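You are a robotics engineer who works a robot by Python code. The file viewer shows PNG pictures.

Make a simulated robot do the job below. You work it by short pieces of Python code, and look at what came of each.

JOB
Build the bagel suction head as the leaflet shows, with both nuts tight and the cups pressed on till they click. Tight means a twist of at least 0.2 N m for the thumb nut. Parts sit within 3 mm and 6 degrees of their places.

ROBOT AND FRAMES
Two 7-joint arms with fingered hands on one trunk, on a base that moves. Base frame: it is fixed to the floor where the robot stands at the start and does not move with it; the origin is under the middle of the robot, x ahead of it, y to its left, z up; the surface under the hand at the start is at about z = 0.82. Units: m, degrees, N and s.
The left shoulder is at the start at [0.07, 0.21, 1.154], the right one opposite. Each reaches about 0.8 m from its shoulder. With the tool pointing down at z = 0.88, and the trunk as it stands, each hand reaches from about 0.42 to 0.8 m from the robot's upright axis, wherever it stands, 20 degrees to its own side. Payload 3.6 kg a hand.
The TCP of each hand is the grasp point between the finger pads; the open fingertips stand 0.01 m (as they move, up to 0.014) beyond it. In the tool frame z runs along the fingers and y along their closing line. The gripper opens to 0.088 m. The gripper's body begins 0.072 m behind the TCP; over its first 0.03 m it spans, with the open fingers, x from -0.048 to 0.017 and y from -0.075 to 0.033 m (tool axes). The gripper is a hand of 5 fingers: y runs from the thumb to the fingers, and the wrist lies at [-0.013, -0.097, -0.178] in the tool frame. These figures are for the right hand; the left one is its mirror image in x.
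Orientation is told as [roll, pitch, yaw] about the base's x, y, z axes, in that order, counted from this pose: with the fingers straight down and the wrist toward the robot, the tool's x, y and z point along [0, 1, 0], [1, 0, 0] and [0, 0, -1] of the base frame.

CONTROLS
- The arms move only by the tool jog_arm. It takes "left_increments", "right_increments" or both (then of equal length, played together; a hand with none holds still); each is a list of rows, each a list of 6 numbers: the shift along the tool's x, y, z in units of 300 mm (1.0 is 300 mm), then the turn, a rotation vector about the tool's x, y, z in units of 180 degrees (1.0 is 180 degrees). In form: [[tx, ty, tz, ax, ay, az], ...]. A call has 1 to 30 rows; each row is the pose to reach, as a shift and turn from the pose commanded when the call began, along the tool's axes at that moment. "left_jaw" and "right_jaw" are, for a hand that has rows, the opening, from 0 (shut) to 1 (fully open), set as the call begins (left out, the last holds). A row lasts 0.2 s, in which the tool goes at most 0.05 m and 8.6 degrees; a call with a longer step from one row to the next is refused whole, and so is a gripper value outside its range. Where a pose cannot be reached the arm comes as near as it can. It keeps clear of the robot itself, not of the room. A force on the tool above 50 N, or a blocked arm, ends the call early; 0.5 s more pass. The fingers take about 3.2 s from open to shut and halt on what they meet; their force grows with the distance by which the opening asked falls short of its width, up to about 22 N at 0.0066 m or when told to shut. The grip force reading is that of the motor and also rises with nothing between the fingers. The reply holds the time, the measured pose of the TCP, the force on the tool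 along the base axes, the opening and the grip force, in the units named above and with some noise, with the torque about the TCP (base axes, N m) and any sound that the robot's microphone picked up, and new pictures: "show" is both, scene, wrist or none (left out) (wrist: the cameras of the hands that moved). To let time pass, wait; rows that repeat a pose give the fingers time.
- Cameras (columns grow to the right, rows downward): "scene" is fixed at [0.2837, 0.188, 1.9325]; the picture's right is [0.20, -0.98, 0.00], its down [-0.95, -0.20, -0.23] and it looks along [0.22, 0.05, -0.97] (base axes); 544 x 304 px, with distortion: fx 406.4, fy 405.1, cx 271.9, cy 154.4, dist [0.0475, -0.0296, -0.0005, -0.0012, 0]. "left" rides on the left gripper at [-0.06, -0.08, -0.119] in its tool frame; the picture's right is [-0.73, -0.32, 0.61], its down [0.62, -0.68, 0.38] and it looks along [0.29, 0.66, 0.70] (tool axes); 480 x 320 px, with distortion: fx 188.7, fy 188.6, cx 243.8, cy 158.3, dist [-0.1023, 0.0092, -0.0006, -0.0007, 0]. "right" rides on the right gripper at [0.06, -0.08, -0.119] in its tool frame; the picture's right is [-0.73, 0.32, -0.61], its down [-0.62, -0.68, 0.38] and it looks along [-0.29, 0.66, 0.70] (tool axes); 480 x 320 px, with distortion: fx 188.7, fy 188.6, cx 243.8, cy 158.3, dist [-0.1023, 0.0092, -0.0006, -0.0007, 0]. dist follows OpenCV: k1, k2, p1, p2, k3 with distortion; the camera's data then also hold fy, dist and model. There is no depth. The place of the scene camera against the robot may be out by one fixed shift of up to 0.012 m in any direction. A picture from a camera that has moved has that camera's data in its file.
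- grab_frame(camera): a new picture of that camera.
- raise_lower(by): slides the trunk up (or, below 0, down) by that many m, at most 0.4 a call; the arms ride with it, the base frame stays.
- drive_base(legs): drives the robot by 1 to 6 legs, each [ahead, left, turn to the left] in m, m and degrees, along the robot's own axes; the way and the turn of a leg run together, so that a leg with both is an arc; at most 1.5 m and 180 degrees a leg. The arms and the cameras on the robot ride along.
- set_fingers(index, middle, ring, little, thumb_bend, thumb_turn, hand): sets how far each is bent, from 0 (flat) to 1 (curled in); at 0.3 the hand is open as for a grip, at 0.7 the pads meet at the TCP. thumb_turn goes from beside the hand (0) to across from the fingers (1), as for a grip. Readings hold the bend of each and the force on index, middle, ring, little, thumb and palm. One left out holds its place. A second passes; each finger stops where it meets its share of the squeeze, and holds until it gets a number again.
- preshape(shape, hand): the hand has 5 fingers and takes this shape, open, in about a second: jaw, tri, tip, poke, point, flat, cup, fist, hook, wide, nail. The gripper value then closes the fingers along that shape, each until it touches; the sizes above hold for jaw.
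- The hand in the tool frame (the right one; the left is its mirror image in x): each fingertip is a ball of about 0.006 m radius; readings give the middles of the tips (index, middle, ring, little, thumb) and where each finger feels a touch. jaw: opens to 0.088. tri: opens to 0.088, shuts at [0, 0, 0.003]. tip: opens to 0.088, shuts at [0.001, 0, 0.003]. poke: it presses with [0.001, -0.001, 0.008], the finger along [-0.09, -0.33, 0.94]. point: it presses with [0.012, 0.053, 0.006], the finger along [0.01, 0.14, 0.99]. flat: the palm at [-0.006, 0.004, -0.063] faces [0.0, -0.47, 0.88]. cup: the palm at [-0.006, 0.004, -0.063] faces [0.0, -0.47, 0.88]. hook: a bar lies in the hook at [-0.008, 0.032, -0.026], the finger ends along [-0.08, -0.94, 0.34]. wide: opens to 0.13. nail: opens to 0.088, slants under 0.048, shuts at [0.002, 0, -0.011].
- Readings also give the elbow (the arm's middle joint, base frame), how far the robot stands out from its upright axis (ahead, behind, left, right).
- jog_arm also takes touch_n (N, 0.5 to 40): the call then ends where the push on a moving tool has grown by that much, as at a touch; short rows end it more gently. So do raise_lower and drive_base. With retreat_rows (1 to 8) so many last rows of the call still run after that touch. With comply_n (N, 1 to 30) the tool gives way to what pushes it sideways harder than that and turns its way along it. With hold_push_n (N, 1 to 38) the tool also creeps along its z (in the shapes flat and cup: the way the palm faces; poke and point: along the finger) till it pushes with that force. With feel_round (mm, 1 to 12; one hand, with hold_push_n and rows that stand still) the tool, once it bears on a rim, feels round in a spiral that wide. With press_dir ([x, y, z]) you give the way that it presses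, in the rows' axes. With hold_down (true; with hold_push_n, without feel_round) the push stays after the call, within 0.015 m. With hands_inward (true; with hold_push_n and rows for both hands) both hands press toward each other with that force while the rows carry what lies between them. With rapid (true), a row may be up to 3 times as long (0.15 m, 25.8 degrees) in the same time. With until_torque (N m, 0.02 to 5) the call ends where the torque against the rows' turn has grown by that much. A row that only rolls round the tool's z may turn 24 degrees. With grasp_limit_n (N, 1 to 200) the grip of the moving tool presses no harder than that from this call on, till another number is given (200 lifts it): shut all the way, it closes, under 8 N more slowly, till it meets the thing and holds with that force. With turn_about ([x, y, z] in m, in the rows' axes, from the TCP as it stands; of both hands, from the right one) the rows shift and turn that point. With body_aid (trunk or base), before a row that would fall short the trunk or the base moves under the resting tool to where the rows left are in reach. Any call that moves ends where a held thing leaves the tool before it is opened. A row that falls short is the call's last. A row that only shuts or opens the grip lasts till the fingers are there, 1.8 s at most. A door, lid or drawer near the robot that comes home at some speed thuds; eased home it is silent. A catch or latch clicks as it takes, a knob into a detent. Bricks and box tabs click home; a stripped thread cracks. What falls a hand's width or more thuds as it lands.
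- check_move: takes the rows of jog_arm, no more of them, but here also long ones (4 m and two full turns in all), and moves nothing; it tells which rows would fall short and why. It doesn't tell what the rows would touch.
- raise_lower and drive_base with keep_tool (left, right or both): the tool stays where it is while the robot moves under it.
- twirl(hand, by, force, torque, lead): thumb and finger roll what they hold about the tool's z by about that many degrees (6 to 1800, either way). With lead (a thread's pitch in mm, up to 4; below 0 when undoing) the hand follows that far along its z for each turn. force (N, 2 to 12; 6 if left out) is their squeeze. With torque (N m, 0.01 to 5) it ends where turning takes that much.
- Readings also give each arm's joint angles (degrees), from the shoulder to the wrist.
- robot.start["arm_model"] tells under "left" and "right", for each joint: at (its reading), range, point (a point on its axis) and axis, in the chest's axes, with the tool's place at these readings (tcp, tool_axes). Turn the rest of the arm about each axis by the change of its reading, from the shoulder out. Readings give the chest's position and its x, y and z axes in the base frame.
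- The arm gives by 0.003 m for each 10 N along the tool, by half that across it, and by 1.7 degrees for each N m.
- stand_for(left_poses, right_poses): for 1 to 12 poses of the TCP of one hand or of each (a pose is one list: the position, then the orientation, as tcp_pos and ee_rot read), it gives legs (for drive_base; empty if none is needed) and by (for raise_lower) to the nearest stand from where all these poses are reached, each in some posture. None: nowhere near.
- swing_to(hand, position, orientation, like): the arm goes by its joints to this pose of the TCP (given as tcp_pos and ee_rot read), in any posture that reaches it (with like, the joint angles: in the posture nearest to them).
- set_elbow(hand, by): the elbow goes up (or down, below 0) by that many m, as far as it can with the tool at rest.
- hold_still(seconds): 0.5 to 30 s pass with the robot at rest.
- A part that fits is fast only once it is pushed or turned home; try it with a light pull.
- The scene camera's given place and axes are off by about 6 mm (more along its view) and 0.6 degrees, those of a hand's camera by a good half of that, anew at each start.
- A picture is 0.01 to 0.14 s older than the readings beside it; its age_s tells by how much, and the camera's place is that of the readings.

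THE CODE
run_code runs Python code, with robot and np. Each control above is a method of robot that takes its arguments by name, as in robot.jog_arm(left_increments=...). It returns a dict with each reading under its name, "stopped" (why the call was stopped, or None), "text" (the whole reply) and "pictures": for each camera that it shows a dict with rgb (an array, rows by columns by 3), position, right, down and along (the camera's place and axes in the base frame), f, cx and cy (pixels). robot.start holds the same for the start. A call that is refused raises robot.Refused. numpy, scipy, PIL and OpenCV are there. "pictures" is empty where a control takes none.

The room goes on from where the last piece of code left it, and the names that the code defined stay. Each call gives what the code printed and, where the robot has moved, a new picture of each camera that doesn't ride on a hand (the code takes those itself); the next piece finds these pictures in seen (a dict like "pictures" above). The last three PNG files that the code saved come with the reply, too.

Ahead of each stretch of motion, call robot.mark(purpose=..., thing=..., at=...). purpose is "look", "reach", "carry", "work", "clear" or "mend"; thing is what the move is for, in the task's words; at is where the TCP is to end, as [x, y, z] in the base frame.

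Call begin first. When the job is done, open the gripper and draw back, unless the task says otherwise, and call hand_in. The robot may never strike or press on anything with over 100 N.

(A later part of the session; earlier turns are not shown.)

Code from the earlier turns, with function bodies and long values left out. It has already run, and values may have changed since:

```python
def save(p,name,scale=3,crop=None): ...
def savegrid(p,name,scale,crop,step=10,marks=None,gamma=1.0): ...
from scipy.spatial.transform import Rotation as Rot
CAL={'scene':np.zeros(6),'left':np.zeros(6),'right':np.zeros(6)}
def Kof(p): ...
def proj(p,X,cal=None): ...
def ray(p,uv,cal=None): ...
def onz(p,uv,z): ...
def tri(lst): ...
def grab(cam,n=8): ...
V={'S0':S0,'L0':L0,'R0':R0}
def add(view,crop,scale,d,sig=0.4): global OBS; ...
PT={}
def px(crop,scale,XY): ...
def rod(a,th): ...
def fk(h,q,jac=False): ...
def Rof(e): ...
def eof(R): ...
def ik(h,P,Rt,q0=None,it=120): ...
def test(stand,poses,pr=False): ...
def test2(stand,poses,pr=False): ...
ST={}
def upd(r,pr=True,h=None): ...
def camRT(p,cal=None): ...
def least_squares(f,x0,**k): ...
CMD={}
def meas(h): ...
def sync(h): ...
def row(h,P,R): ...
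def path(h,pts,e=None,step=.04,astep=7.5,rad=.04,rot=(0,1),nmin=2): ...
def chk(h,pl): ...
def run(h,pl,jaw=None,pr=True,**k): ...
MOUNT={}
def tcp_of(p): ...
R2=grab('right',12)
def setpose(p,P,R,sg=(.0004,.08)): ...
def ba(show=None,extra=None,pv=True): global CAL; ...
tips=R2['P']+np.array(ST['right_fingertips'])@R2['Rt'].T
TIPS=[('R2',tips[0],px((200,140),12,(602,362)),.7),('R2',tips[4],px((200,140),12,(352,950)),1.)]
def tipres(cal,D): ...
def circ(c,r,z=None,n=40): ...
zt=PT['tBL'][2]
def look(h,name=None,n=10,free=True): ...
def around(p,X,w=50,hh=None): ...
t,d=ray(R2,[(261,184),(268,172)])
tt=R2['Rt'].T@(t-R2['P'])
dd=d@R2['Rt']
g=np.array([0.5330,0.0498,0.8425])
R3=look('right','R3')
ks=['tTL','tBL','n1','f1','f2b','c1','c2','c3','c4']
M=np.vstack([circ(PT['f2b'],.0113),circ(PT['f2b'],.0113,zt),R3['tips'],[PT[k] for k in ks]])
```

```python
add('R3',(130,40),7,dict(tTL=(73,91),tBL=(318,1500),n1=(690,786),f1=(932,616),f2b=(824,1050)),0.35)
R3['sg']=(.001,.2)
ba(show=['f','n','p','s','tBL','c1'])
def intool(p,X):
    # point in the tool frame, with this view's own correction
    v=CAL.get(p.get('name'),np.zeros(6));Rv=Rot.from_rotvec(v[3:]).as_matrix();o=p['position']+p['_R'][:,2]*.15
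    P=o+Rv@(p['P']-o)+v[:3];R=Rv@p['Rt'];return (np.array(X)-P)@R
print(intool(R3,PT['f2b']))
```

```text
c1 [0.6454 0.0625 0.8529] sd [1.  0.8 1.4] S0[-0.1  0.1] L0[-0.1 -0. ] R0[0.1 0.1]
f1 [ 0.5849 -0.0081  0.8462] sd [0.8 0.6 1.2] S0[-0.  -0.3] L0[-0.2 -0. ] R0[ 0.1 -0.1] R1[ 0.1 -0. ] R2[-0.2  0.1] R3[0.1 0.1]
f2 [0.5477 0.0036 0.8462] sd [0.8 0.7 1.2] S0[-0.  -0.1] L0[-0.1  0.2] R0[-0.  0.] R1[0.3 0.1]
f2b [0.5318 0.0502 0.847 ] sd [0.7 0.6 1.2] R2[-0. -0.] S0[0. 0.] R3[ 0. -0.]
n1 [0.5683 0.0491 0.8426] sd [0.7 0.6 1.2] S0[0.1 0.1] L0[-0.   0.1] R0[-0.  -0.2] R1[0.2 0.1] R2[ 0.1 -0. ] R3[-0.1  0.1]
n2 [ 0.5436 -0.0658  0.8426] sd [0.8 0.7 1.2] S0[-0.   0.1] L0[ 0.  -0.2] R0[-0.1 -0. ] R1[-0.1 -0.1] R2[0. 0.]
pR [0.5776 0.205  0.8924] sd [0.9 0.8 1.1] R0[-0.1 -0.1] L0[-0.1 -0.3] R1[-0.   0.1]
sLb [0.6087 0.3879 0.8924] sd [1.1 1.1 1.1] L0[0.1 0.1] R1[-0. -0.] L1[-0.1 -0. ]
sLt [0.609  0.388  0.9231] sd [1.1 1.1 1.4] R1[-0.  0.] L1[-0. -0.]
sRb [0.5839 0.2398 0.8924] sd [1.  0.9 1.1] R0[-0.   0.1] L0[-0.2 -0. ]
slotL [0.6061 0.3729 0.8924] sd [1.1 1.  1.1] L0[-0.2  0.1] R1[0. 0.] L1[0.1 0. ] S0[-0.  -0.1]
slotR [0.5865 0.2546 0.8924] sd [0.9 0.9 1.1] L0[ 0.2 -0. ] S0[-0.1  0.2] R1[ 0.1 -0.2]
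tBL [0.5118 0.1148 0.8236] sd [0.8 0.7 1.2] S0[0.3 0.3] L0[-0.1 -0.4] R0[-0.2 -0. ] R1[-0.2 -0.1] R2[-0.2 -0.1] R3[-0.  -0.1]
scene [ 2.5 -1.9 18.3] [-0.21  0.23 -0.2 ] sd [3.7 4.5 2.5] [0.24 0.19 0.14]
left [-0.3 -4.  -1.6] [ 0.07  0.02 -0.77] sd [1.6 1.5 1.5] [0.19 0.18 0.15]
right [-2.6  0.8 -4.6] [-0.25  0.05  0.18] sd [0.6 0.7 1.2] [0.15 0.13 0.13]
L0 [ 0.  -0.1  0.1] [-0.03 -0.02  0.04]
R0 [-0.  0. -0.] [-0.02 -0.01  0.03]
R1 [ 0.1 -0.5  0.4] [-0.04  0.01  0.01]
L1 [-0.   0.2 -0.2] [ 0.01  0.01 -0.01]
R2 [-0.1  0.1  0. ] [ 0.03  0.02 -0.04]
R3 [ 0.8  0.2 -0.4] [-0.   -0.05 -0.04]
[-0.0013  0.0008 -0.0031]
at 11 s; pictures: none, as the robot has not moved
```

```python
def rel(h,d=(0,0,0),tool=None,n=1):
    P,R=CMD[h];d=np.array(d,float) if tool is None else R@np.array(tool,float)
    return [(P+d*(i+1)/n,R) for i in range(n)]
pl=rel('right',tool=[-0.0012,0.0008,0])
r=run('right',pl*5,jaw=0,grasp_limit_n=8)
print(r['text'])
R4=look('right','R4')
M=np.vstack([circ(PT['f2b'],.0113),circ(PT['f2b'],.0113,PT['tBL'][2]),R4['tips'],[PT[k] for k in ks]])
savegrid(R4,'a.png',7,(130,40,320,262),marks=proj(R4,M))
```

```text
t 12.7 stopped: None | right joints allow a turn about the tool's z of: [100.0, -80.0]
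  right [0.5299, 0.0496, 0.844] [-0.2, 0.2, -54.6] F [0.5, 0.1, 0.1] T [0.02, -0.01, -0.01] w 0.018 gf 7.9 ff [8.3, 0.0, 0.0, 0.0, 8.3, 0.0] q [107.0, 40.9, -138.5, 123.2, -130.1, 77.5, -41.3]
   err mm [-2.6  1.1  1.5] deg [0.05 0.28 0.4 ]
time: 12.7
left_tcp_pos: [0.6426, 0.5826, 1.144]
left_ee_rot: [-0.1, 0.1, -9.5]
left_force: [-0.4, -0.3, 0.1]
left_mean force: [-0.14, -0.01, -0.07]
left_torque: [-0.01, -0.02, -0.01]
left_gripper_width: 0.0875
left_gripper_force: 0.1
left_shape: jaw
left_bend: [0.3, 0.3, 0.3, 0.3, 0.3, 0.97]
left_finger forces: [0.0, 0.1, 0.0, 0.1, 0.0, 0.1]
left_fingertips: [[-0.0054, 0.0493, 0.0023], [0.0085, 0.0497, 0.0031], [0.022, 0.0504, -0.0005], [0.0362, 0.0481, -0.0155], [-0.0001, -0.05, 0.0015]]
left_joint angles: [-12.2, 119.3, 28.7, 115.6, 97.9, -60.7, 42.5]
left_elbow: [0.3242, 0.8052, 1.3044]
right_tcp_pos: [0.5299, 0.0496, 0.844]
right_ee_rot: [-0.2, 0.2, -54.6]
right_force: [0.5, 0.1, 0.1]
right_mean force: [-0.07, 0.02, 0.19]
right_torque: [0.02, -0.01, -0.01]
right_gripper_width: 0.018
right_gripper_force: 7.9
right_shape: tip
right_bend: [0.62, 0.96, 0.98, 0.99, 0.6, 1.0]
right_finger forces: [8.3, 0.0, 0.0, 0.0, 8.3, 0.0]
right_fingertips: [[0.0007, 0.0143, 0.0032], [-0.0066, -0.0025, -0.0439], [-0.0216, -0.0059, -0.05], [-0.0303, -0.0074, -0.0553], [-0.0003, -0.0178, 0.002]]
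right_touch: [[0.0002, 0.0103, 0.0039], -, -, -, [-0.0003, -0.0131, 0.0016]]
right_joint angles: [107.0, 40.9, -138.5, 123.2, -130.1, 77.5, -41.3]
right_elbow: [0.3587, -0.0806, 1.2056]
right joints allow a turn about the tool's z of: [100.0, -80.0]
trunk travel left (down, up): [-0.689, 0.251]
robot x, y, heading: [0.1204, 0.3578, -9.6]
stands out: [0.543, 0.267, 0.55, 0.472]
chest position: [0.1234, 0.3603, 1.153]
chest axes: [[0.9861, -0.1664, -0.0024], [0.1664, 0.9861, -0.0004], [0.0024, 0.0, 1.0]]
at 13 s; pictures: scene, a.png
```

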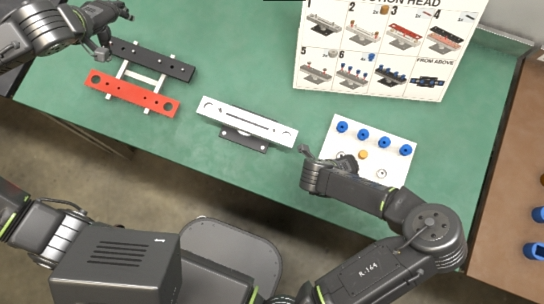

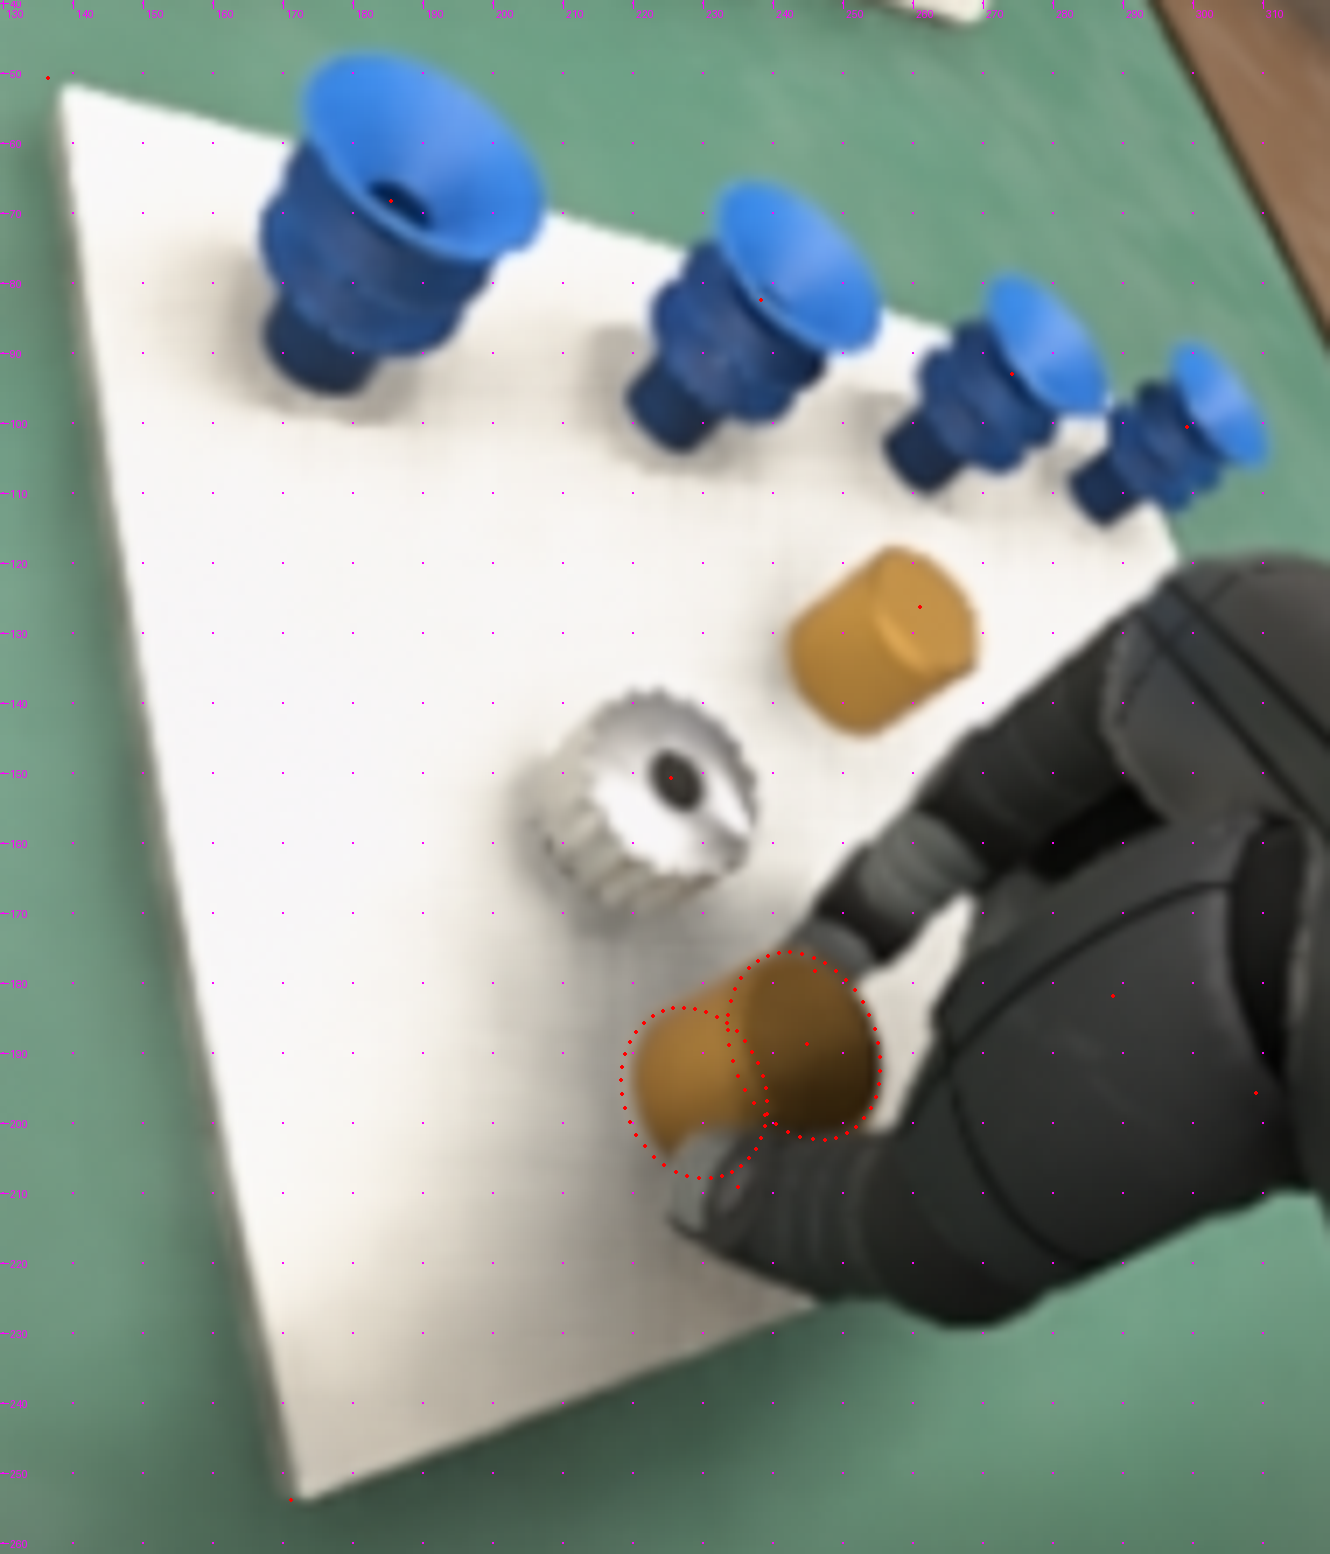

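```python
BC=np.array([0.5963,0.3139,0.8924]);BY=-9.5
def B(s,w=0,z=0):
    a=np.radians(BY);return BC+s*np.array([-np.sin(a),np.cos(a),0])+w*np.array([np.cos(a),np.sin(a),0])+np.array([0,0,z])
def mid(h='right'):
    t=ST[h+'_touch'];return (np.array(t[0],float)+np.array(t[4],float))/2
print(ST['right_touch'])
off=np.array([0,-0.0014,0]);e=[0,0,15]
g=B(.110,0,.026)-Rof(e)@off
robot.mark(purpose='carry',thing='filter',at=list(B(.110,0,.012)))
P0=CMD['right'][0]
pl=path('right',[[P0[0],P0[1]+.005,.90],[.555,.14,.965],[g[0],g[1],.965],g],e,rot=(.05,.85),rad=.035)
chk('right',pl)
r=run('right',pl)
print(r['right_touch'])
R5=look('right','R5');L2=look('left','L2')
def bodymarks():
    return np.vstack([circ(B(.110),.0135),circ(B(-.110),.0135),circ(B(.075),.004,n=12),circ(B(-.075),.004,n=12),circ(B(.075,0,.0307),.004,n=12),circ(B(-.075,0,.0307),.004,n=12),[B(s,w) for s in(-.135,.135) for w in (-.025,.025)],[B(.06),B(-.06)]])
def held(p,c,r,zs):
    return np.vstack([p['P']+circ([c[0],c[1],z],r)@p['Rt'].T for z in zs])
def col(uv,c): return [(u[0],u[1],c) for u in uv]
savegrid(R5,'a.png',9,around(R5,B(.1),75),marks=col(proj(R5,bodymarks()),(255,0,0))+col(proj(R5,held(R5,off,.0113,[-.003,.019])),(0,255,255)))
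save(L2,'b.png',3);save(R5,'c.png',3)
```

```text
[[0.0002, 0.0103, 0.0039], None, None, None, [-0.0003, -0.0131, 0.0016]]
16 rows: every row is in reach
right fingertips at the last pose, as now bent (base frame): [[0.627, 0.427, 0.916], [0.613, 0.416, 0.963], [0.614, 0.402, 0.969], [0.615, 0.393, 0.974], [0.597, 0.419, 0.917]]
t 17.4 stopped: None | right joints allow a turn about the tool's z of: [50.0, -40.0]
  right [0.6144, 0.422, 0.9194] [-0.1, 0.2, 14.9] F [0.6, -0.3, 0.1] T [-0.01, -0.02, -0.02] w 0.0179 gf 8.2 ff [7.7, 0.0, 0.1, 0.1, 7.7, 0.1] q [102.0, -0.6, -111.7, 96.0, -120.1, 58.9, -93.3]
   err mm [-1.4 -0.8  1. ] deg [-0.15  0.17 -0.1 ]
[[0.0001, 0.0098, 0.0035], None, None, None, [0.0007, -0.0131, 0.0022]]
at 17 s; pictures: scene, a.png, b.png, c.png
```

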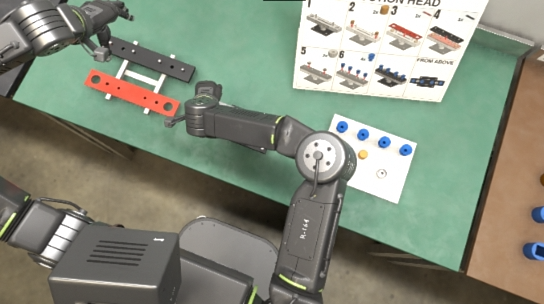

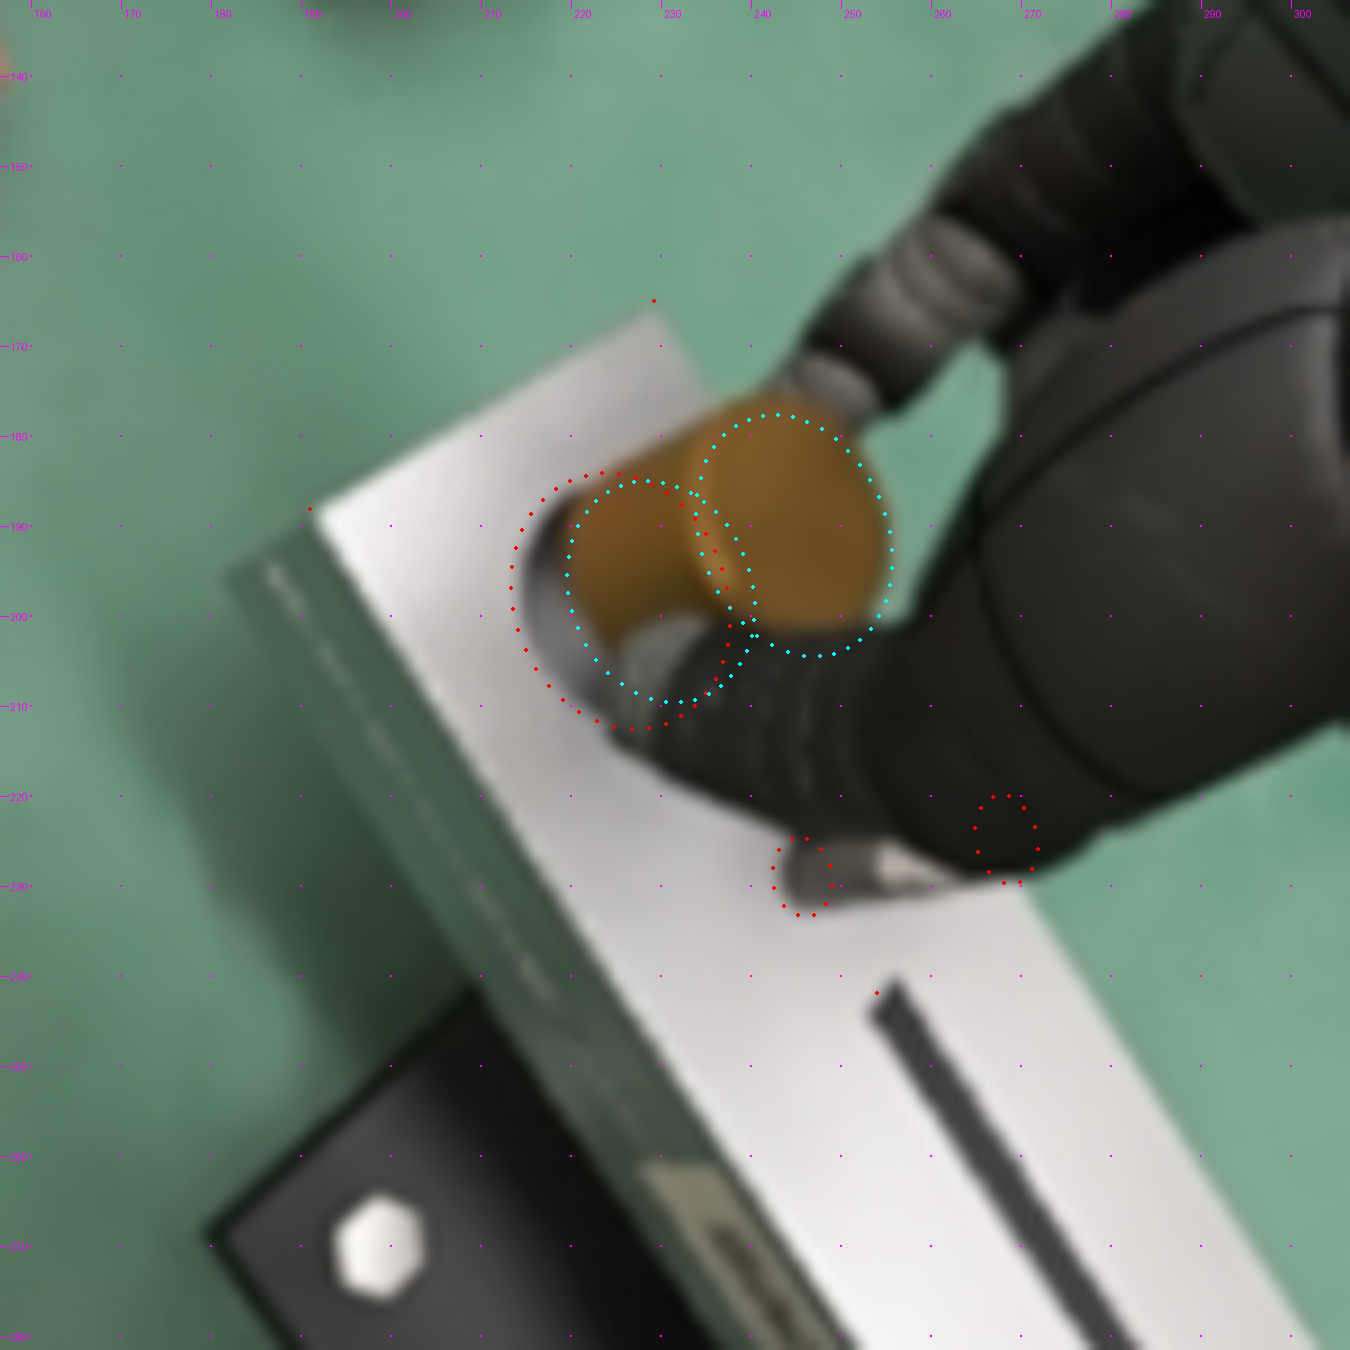

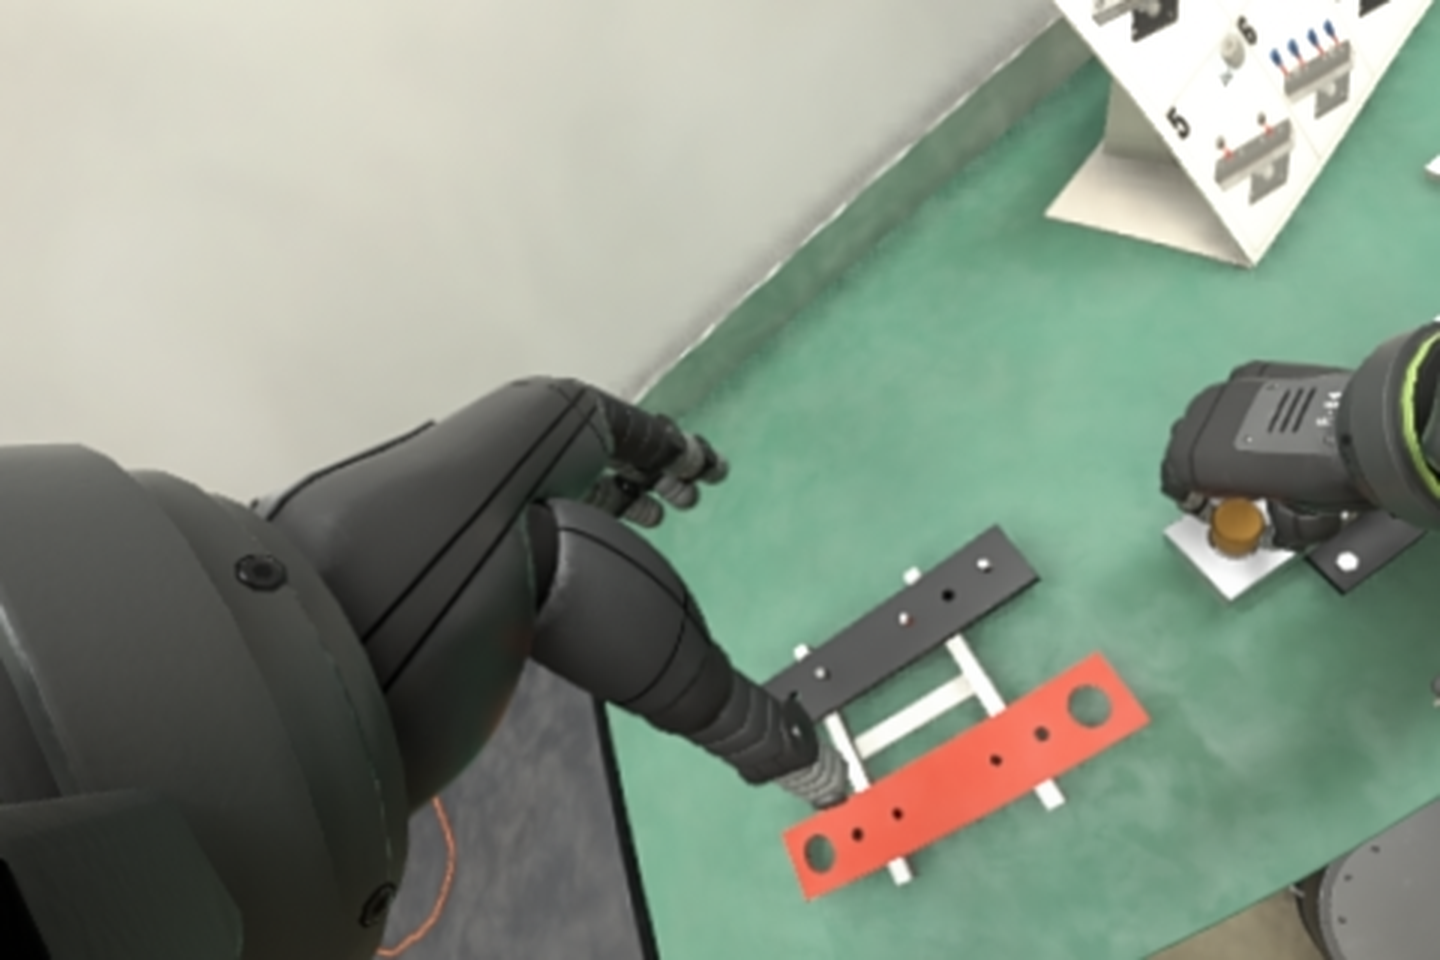

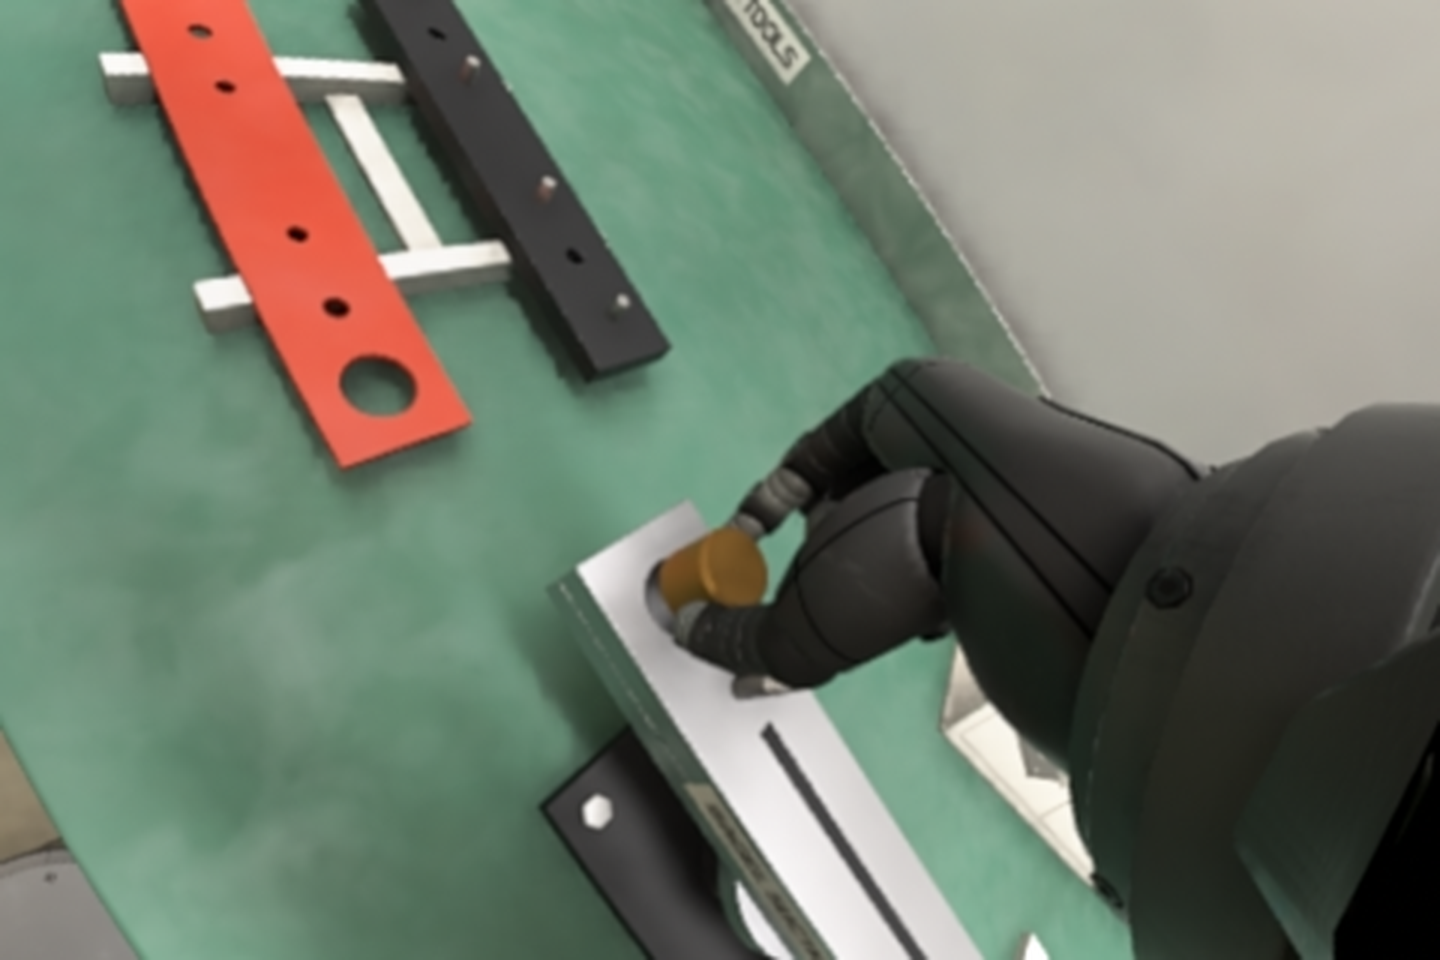

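```python
c5=around(R5,B(.1),75);print(c5)
add('R5',c5[:2],9,dict(bFL=(657,304),bNL=(311,515),boltL=(379,1247),slotL=(880,993),sLb=(809,876),fh=(788,513)),0.35)
savegrid(R5,'a.png',8,(30,0,228,160),marks=proj(R5,[PT[k] for k in PT if k[0] in 'gk']))
savegrid(L2,'b.png',16,(382,150,462,205),marks=col(proj(L2,bodymarks()),(255,0,0))+col(proj(L2,held(R5,off,.0113,[-.003,.019])),(0,255,255)))
```

```text
(np.int64(157), np.int64(132), np.int64(307), np.int64(282))
at 17 s; pictures: a.png, b.png
```

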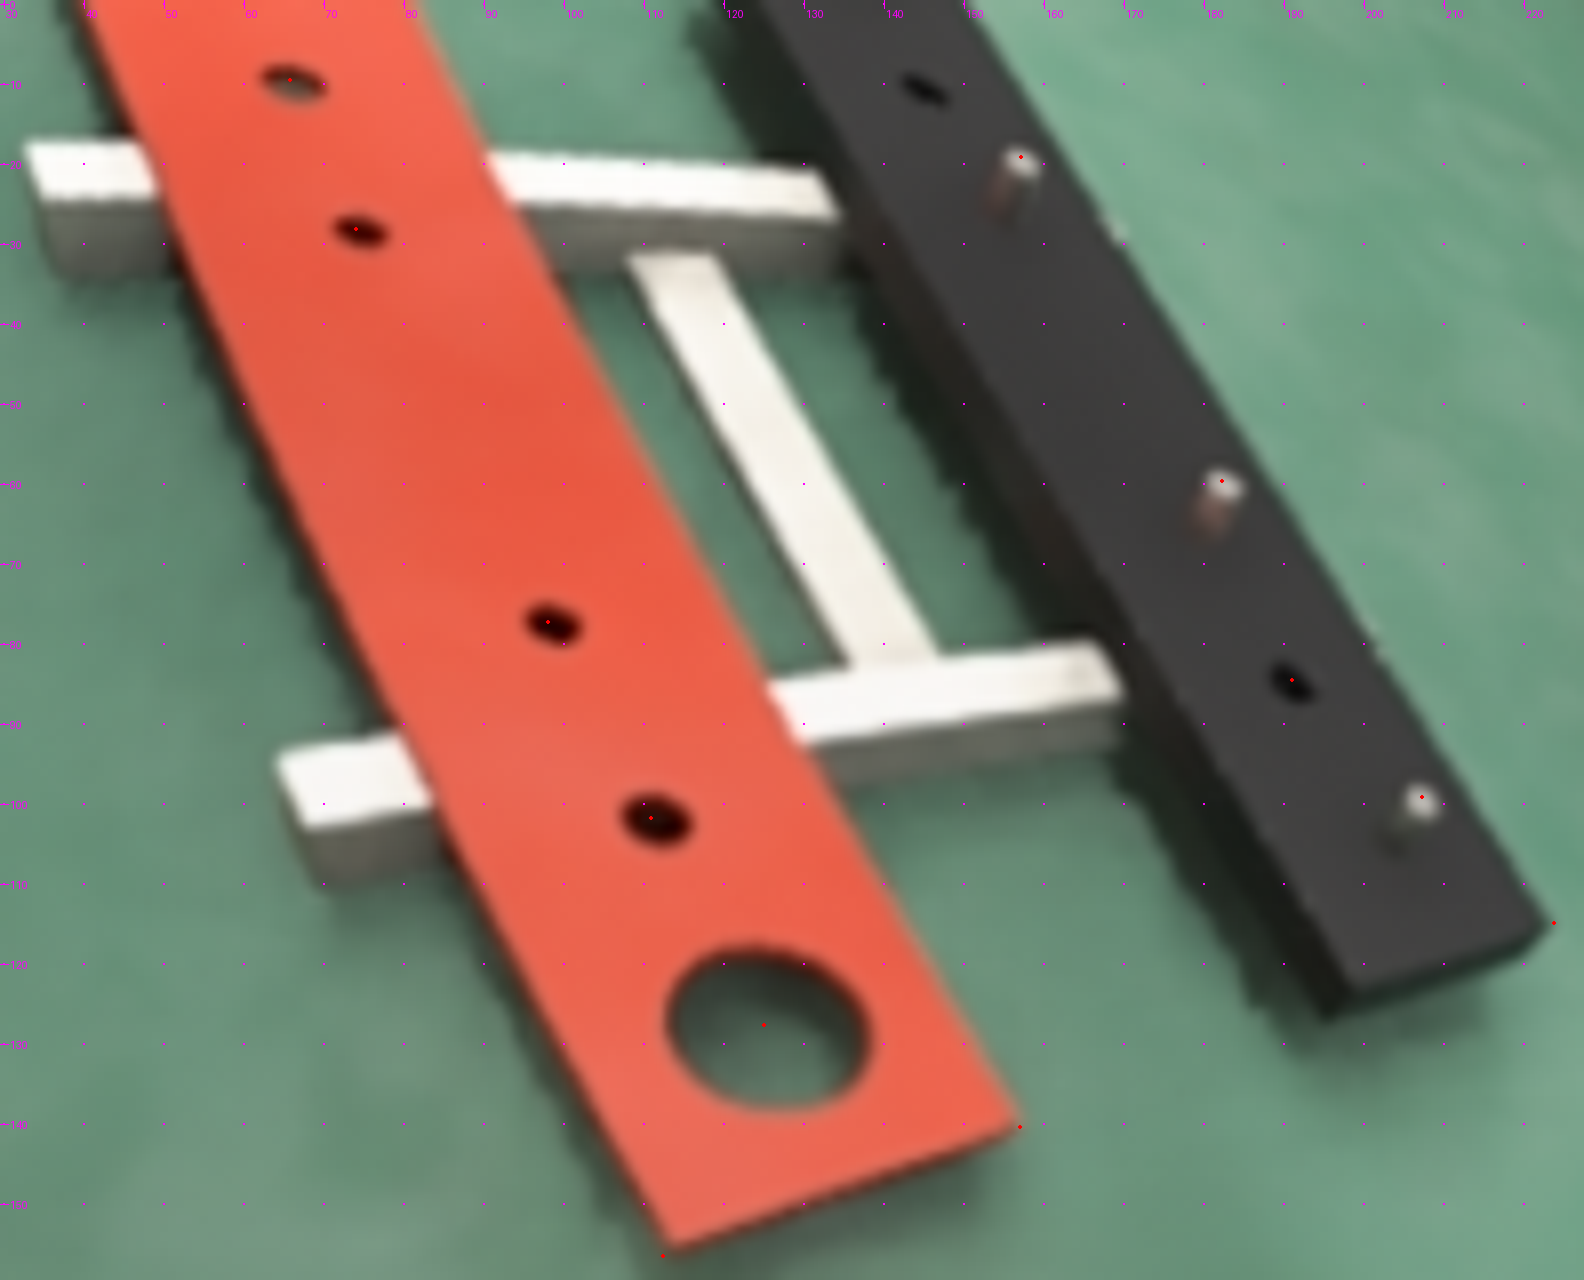

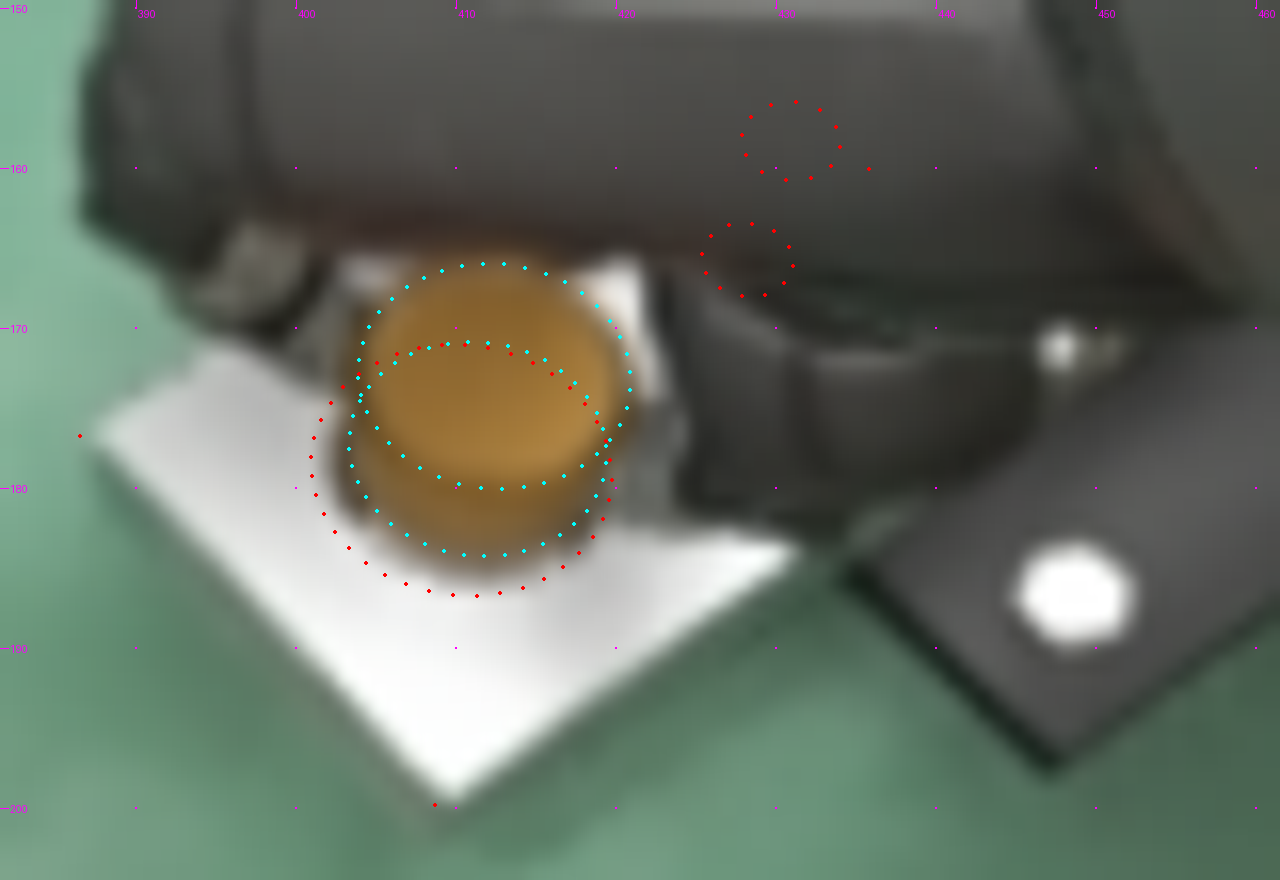

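```python
add('R5',(30,0),8,dict(gH2=(293,83),gH3=(360,231),gH4=(553,624),gH5=(657,820),gH6=(768,1026),gNR=(672,1250),gFR=(1023,1121),kH1=(924,89),kH2=(1292,682),kN2=(1021,162),kN3=(1224,485),kN4=(1422,801),kFR=(1553,918),kNR=(1355,990)),0.35)
add('S0',(78,25),12,dict(kH1=(544,289),kNR=(1320,685)),0.4)
add('L1',(250,168),11,dict(kNR=(1058,255)),0.6)
add('L2',(382,150),16,dict(bFL=(85,433),bNL=(452,806),boltL=(1074,595),fh=(486,362)),0.3)
R5['sg']=(.0008,.12);L2['sg']=(.0008,.12)
for k in ('R0','L0','R2'):V[k]['sg']=(.0007,.1)
ba(show=['f','b','s','p','g','k'])
def fitbody():
    global BC,BY
    m=dict(bFL=(.135,.025),bFR=(-.135,.025),bNL=(.135,-.025),bNR=(-.135,-.025),slotL=(.06,0),slotR=(-.06,0),sLb=(.075,0),sRb=(-.075,0),pR=(-.11,0),pL=(.11,0))
    m={k:v for k,v in m.items() if k in PT}
    A=np.array([v[1]+1j*v[0] for v in m.values()]);Z=np.array([PT[k][0]+1j*PT[k][1] for k in m])
    c=np.linalg.lstsq(np.c_[A,np.ones(len(A))],Z,rcond=None)[0]
    BY=np.degrees(np.angle(c[0]));BC=np.array([c[1].real,c[1].imag,np.mean([PT[k][2] for k in m])])
    print('body',BC,BY,'scale',abs(c[0]),{k:np.round((z-c[1])/c[0]*1000,1) for k,z in zip(m,Z)})
fitbody()
print('filter',PT['fh'],'pocket',B(.11),'d',B(.11)-PT['fh'],'in tool',intool(R5,PT['fh']))
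```

```text
bFL [0.6433 0.4428 0.8926] sd [1.  0.8 1.2] L0[-0.2  0. ] S0[0.  0.1] L1[ 0.2 -0.2] R5[-0.2 -0.3] L2[ 0.2 -0.3]
bFR [0.5985 0.1761 0.8927] sd [0.8 0.7 1.2] R0[0.  0.2] L0[0.2 0.2] S0[-0.1 -0.2] R1[-0.2 -0.1] R2[0.  0.2]
bNL [0.5933 0.4511 0.8926] sd [1.  0.8 1.2] L0[0.1 0.1] S0[0.2 0.2] L1[ 0.1 -0.3] R5[-0.3 -0.2] L2[ 0.  -0.2]
bNR [0.5492 0.184  0.8925] sd [0.8 0.7 1.2] R0[-0.2  0.1] L0[ 0.1 -0.1] S0[-0.1 -0.2] R1[0.2 0.1] R2[ 0.  -0.2]
boltL [0.569  0.3761 0.8298] sd [0.9 0.8 1.3] L0[-0.1  0.1] R1[0.  0.1] L1[-0.1  0. ] S0[0.2 0.1] R5[-0.  -0.1] L2[ 0.1 -0.1]
boltR [0.55   0.2635 0.8298] sd [0.9 0.8 1.3] L0[ 0.2 -0. ] S0[-0.1 -0. ] R1[-0.1  0.1] R2[ 0.2 -0. ]
f1 [ 0.5847 -0.008   0.8463] sd [0.8 0.8 1.2] S0[-0.  -0.3] L0[-0.1 -0. ] R0[ 0.1 -0.1] R1[ 0.1 -0. ] R2[-0.2  0.1] R3[0.1 0.1]
f2 [0.5476 0.0038 0.8463] sd [0.8 0.8 1.3] S0[-0.  -0.1] L0[-0.1  0.2] R0[-0.  0.] R1[0.3 0.1]
f2b [0.5317 0.0504 0.8471] sd [0.8 0.7 1.2] R2[-0. -0.] S0[0. 0.] R3[ 0. -0.]
fh [0.615  0.4232 0.9212] sd [1.1 0.9 1.5] R5[0.4 0.3] L2[-0.4  0.5]
gFL [0.676  0.7839 0.8349] sd [1.6 1.8 1.6] L1[ 0.  -0.3] S0[-0.2  0.1]
gFR [0.6307 0.516  0.8349] sd [1.2 1.  1.6] L1[-0.2  0.2] S0[-0.1 -0.2] R5[0.  0.3]
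gH1 [0.6463 0.763  0.8349] sd [1.6 1.7 1.6] L1[-0.1  0. ] S0[0. 0.]
gH2 [0.6406 0.728  0.8349] sd [1.4 1.6 1.6] L1[ 0.1 -0. ] S0[-0. -0.] R5[ 0.  -0.1]
gH3 [0.6347 0.6934 0.8349] sd [1.4 1.5 1.6] L1[0. 0.] S0[0. 0.] R5[ 0.  -0.1]
gH4 [0.6214 0.6143 0.8349] sd [1.2 1.2 1.6] L1[ 0.  -0.1] S0[0. 0.] R5[-0.  -0.1]
gH5 [0.6156 0.5796 0.8349] sd [1.2 1.1 1.6] L1[ 0. -0.] S0[ 0.1 -0. ] R5[-0.1 -0.1]
gH6 [0.6096 0.5452 0.8349] sd [1.1 1.  1.6] L1[-0.2  0. ] S0[0.1 0.2] R5[ 0. -0.]
gNL [0.6248 0.7916 0.8349] sd [1.6 1.8 1.6] L1[-0.1 -0. ] S0[0.  0.1]
gNR [0.5804 0.5238 0.8349] sd [1.1 1.  1.6] L1[0.1 0.2] S0[-0.1 -0.7] R5[-0.1  0.3]
kFR [0.739  0.4991 0.8454] sd [1.4 1.  1.7] L1[-0.4  0.1] S0[-0.2 -0. ] R5[0.1 0.4]
kH1 [0.748  0.709  0.8454] sd [1.7 1.7 1.7] R5[-0.  0.] S0[ 0.1 -0.1]
kH2 [0.7238 0.5615 0.8454] sd [1.4 1.1 1.7] L1[0.  0.1] S0[-0.  0.] R5[ 0.1 -0. ]
kN2 [0.7435 0.6753 0.8566] sd [1.6 1.4 1.7] L1[-0.   0.2] S0[ 0. -0.] R5[ 0.1 -0. ]
kN3 [0.7301 0.5963 0.8566] sd [1.5 1.2 1.7] L1[ 0.  -0.1] S0[ 0. -0.] R5[-0.1 -0. ]
kN4 [0.7188 0.5271 0.8566] sd [1.4 1.  1.7] L1[0.  0.1] S0[ 0.1 -0. ] R5[ 0. -0.]
kNR [0.6889 0.5062 0.8454] sd [1.3 1.  1.7] R5[ 0.2 -0.1] S0[0. 0.] L1[0.3 0.7]
pR [0.5776 0.205  0.8926] sd [0.8 0.8 1.2] R0[-0.1 -0.1] L0[-0.1 -0.3] R1[-0.   0.1]
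sLb [0.6089 0.3876 0.8926] sd [0.9 0.8 1.2] L0[0.1 0.1] R1[0.1 0. ] L1[ 0.  -0.1] R5[-0.2 -0.1]
sLt [0.6092 0.3879 0.9231] sd [0.9 0.9 1.5] R1[-0.  0.] L1[-0. -0.]
sRb [0.584  0.2398 0.8926] sd [0.9 0.9 1.2] R0[-0.   0.2] L0[-0.2 -0. ]
slotL [0.6062 0.3728 0.8926] sd [0.9 0.8 1.2] L0[-0.2  0.1] R1[-0.  0.] L1[0.2 0. ] S0[-0.  -0.1] R5[ 0.1 -0. ]
slotR [0.5865 0.2546 0.8926] sd [0.9 0.8 1.2] L0[ 0.2 -0. ] S0[-0.1  0.3] R1[ 0.  -0.2]
scene [ 2.3 -1.5 18.9] [-0.18  0.24 -0.14] sd [3.4 4.3 2. ] [0.22 0.17 0.1 ]
left [-0.5 -3.6 -1. ] [ 0.13  0.05 -0.73] sd [1.4 1.4 1.4] [0.17 0.17 0.13]
right [-2.6  0.8 -4.7] [-0.28  0.06  0.24] sd [0.6 0.6 1.2] [0.13 0.13 0.1 ]
L0 [ 0.1 -0.3  0.2] [-0.05 -0.01  0.04]
R0 [-0.2  0.1 -0.2] [-0.02 -0.    0.04]
R1 [ 0.1 -0.7  0.2] [-0.05  0.01  0.01]
L1 [-0.1 -0.3  0.2] [-0.01  0.01  0.01]
R2 [-0.2  0.2 -0. ] [ 0.04  0.02 -0.06]
R3 [ 0.7  0.3 -0.4] [-0.   -0.05 -0.04]
R5 [-0.2  0.   0.3] [ 0.04  0.01 -0.03]
L2 [ 0.1  0.4 -0.3] [ 0.01 -0.01 -0.01]
body [0.5962 0.3136 0.8926] -9.497094826416882 scale 1.001540063759526 {'bFL': np.complex128(25.1+135j), 'bFR': np.complex128(24.9-135j), 'bNL': np.complex128(-25.5+134.9j), 'bNR': np.complex128(-24.9-135.4j), 'slotL': np.complex128(0.1+59.9j), 'slotR': np.complex128(0.2-59.7j), 'sLb': np.complex128(0.3+74.9j), 'sRb': np.complex128(0.1-74.7j), 'pR': np.complex128(-0.4-110j)}
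filter [0.615  0.4232 0.9212] pocket [0.6143 0.4221 0.8926] d [-0.0006 -0.0011 -0.0286] in tool [ 0.0006  0.0005 -0.0018]
at 17 s; pictures: none, as the robot has not moved
```

```python
P,R=CMD['right'];d=np.array([-0.0003,-0.0010,0])
pl=[(P+d+[0,0,-z],R) for z in (.002,.006,.010,.0145)]
r=run('right',pl,touch_n=3.5)
print(r['right_touch'])
p=look('right');q=look('left')
savegrid(p,'a.png',9,around(p,B(.1),60),marks=col(proj(p,bodymarks()),(255,0,0)))
savegrid(q,'b.png',12,(382,150,462,205))
```

```text
t 19.1 stopped: stopped in row 4 (right hand): the force on the tool changed by as much as was asked; the commanded pose now lies on the row's line, as far along as the tool got | right joints allow a turn about the tool's z of: [50.0, -40.0] ; stopped in row 4 (right hand): the force on the tool changed by as much as was asked; the commanded pose now lies on the row's line, as far along as the tool got
  right [0.6147, 0.4233, 0.9074] [-0.1, 0.2, 14.9] F [0.3, 0.5, -0.1] T [0.01, -0.03, -0.02] w 0.0177 gf 8.0 ff [8.6, 0.1, 0.0, 0.0, 7.7, 0.0] q [100.6, -0.9, -112.8, 95.5, -122.0, 58.3, -92.3]
[[0.001, 0.0102, 0.0035], None, None, None, [0.0004, -0.0142, 0.0019]]
at 19 s; pictures: scene, a.png, b.png
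```

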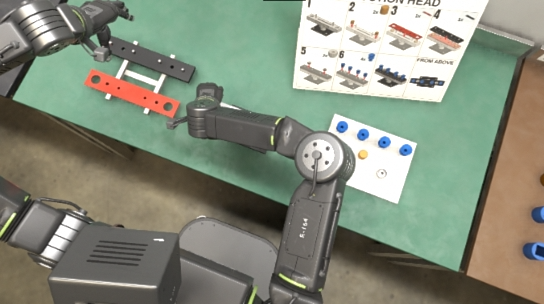

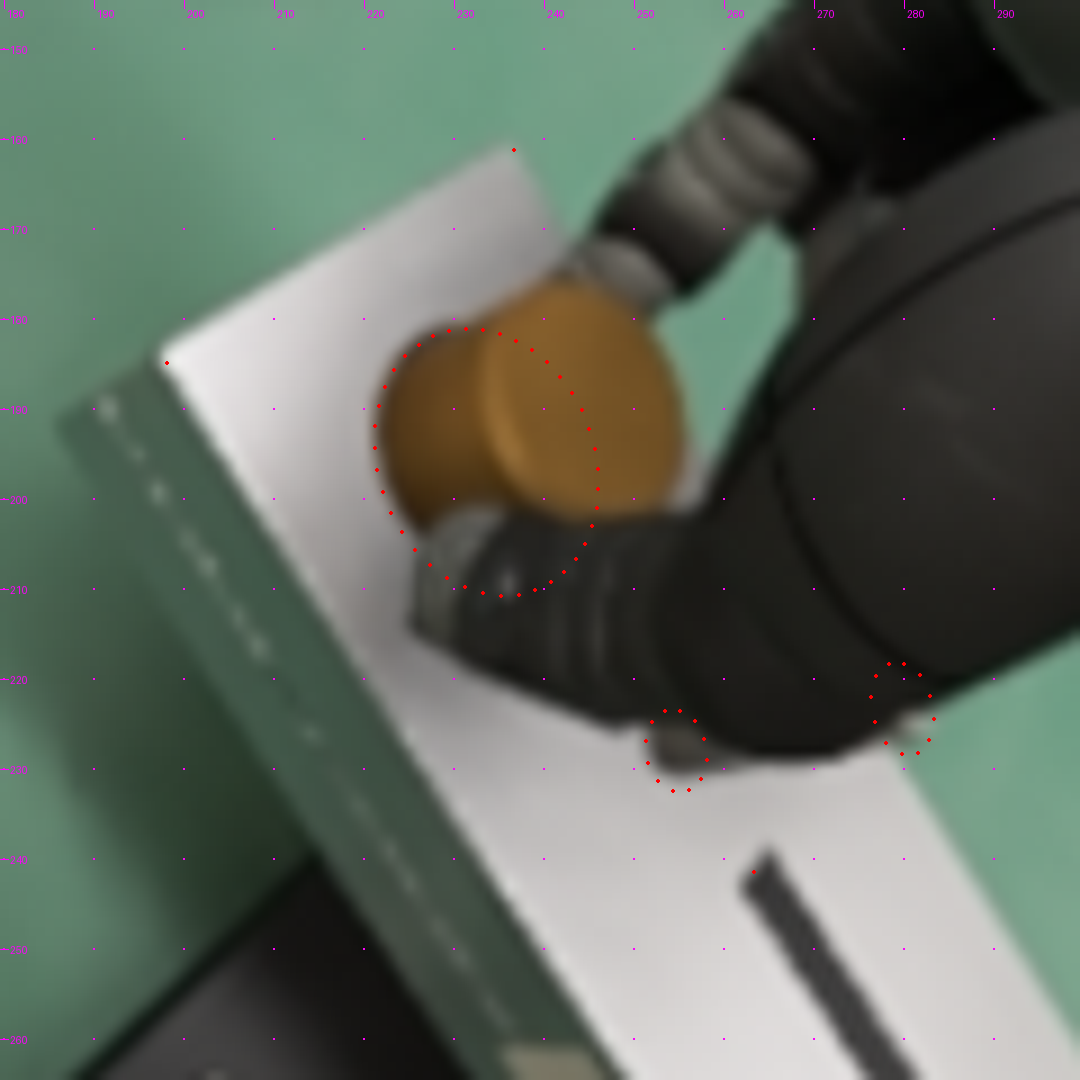

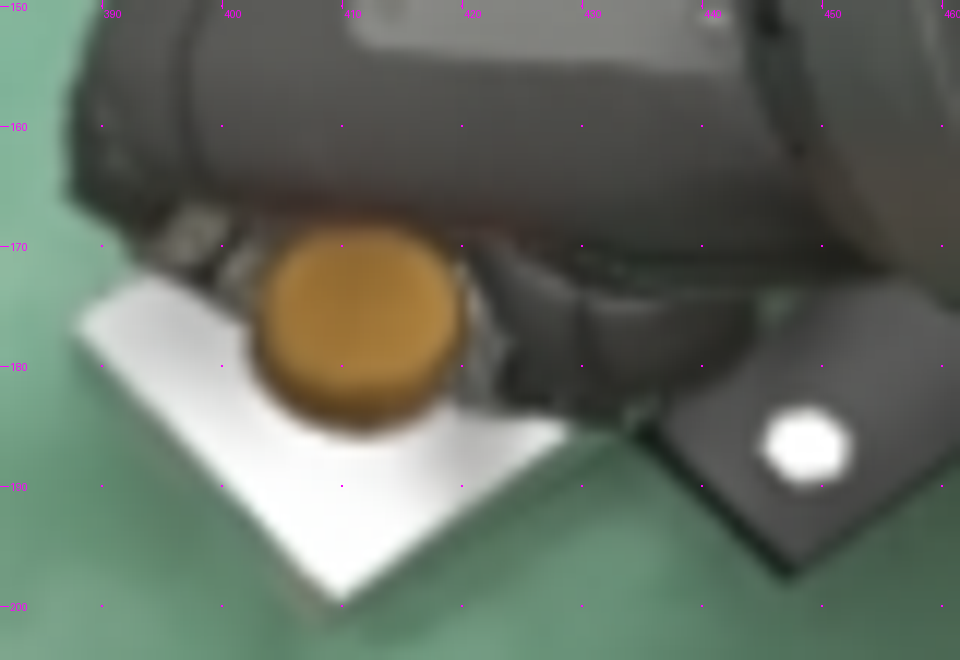

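```python
r=run('right',rel('right',[0,0,-.0025],n=2))
if abs(r['right_force'][2])<2.5:
    robot.mark(purpose='clear',thing='filter',at=list(CMD['right'][0]))
    r=run('right',rel('right'),jaw=.036/.088)
p=look('right',free=False);q=look('left')
savegrid(p,'a.png',9,around(p,B(.1),60),marks=col(proj(p,bodymarks()),(255,0,0)))
savegrid(q,'b.png',12,(382,150,462,205))
def onvert(p,uv,X):
    t,d=ray(p,uv);s=((np.array(X[:2])-t[:2])@d[:,:2].T)/(d[:,:2]**2).sum(1);return t+d*s[:,None]
print(onvert(R2,px((70,0),9,[(612,52),(572,172),(548,270)]),PT['bNR']))
```

```text
t 19.8 stopped: None | right joints allow a turn about the tool's z of: [50.0, -40.0]
  right [0.6146, 0.4235, 0.9071] [-0.1, -0.1, 14.9] F [1.2, -0.1, 5.9] T [0.03, -0.09, 0.01] w 0.0178 gf 8.3 ff [14.4, 0.0, 0.0, 0.0, 7.9, 0.1] q [100.4, -1.0, -112.9, 95.4, -122.3, 58.2, -92.2]
   err mm [-0.1  0.2  2.2] deg [ 0.08 -0.29 -0.  ]
[[0.5492 0.184  0.8924]
 [0.5488 0.1843 0.8789]
 [0.5489 0.1842 0.8673]]
at 20 s; pictures: scene, a.png, b.png
```

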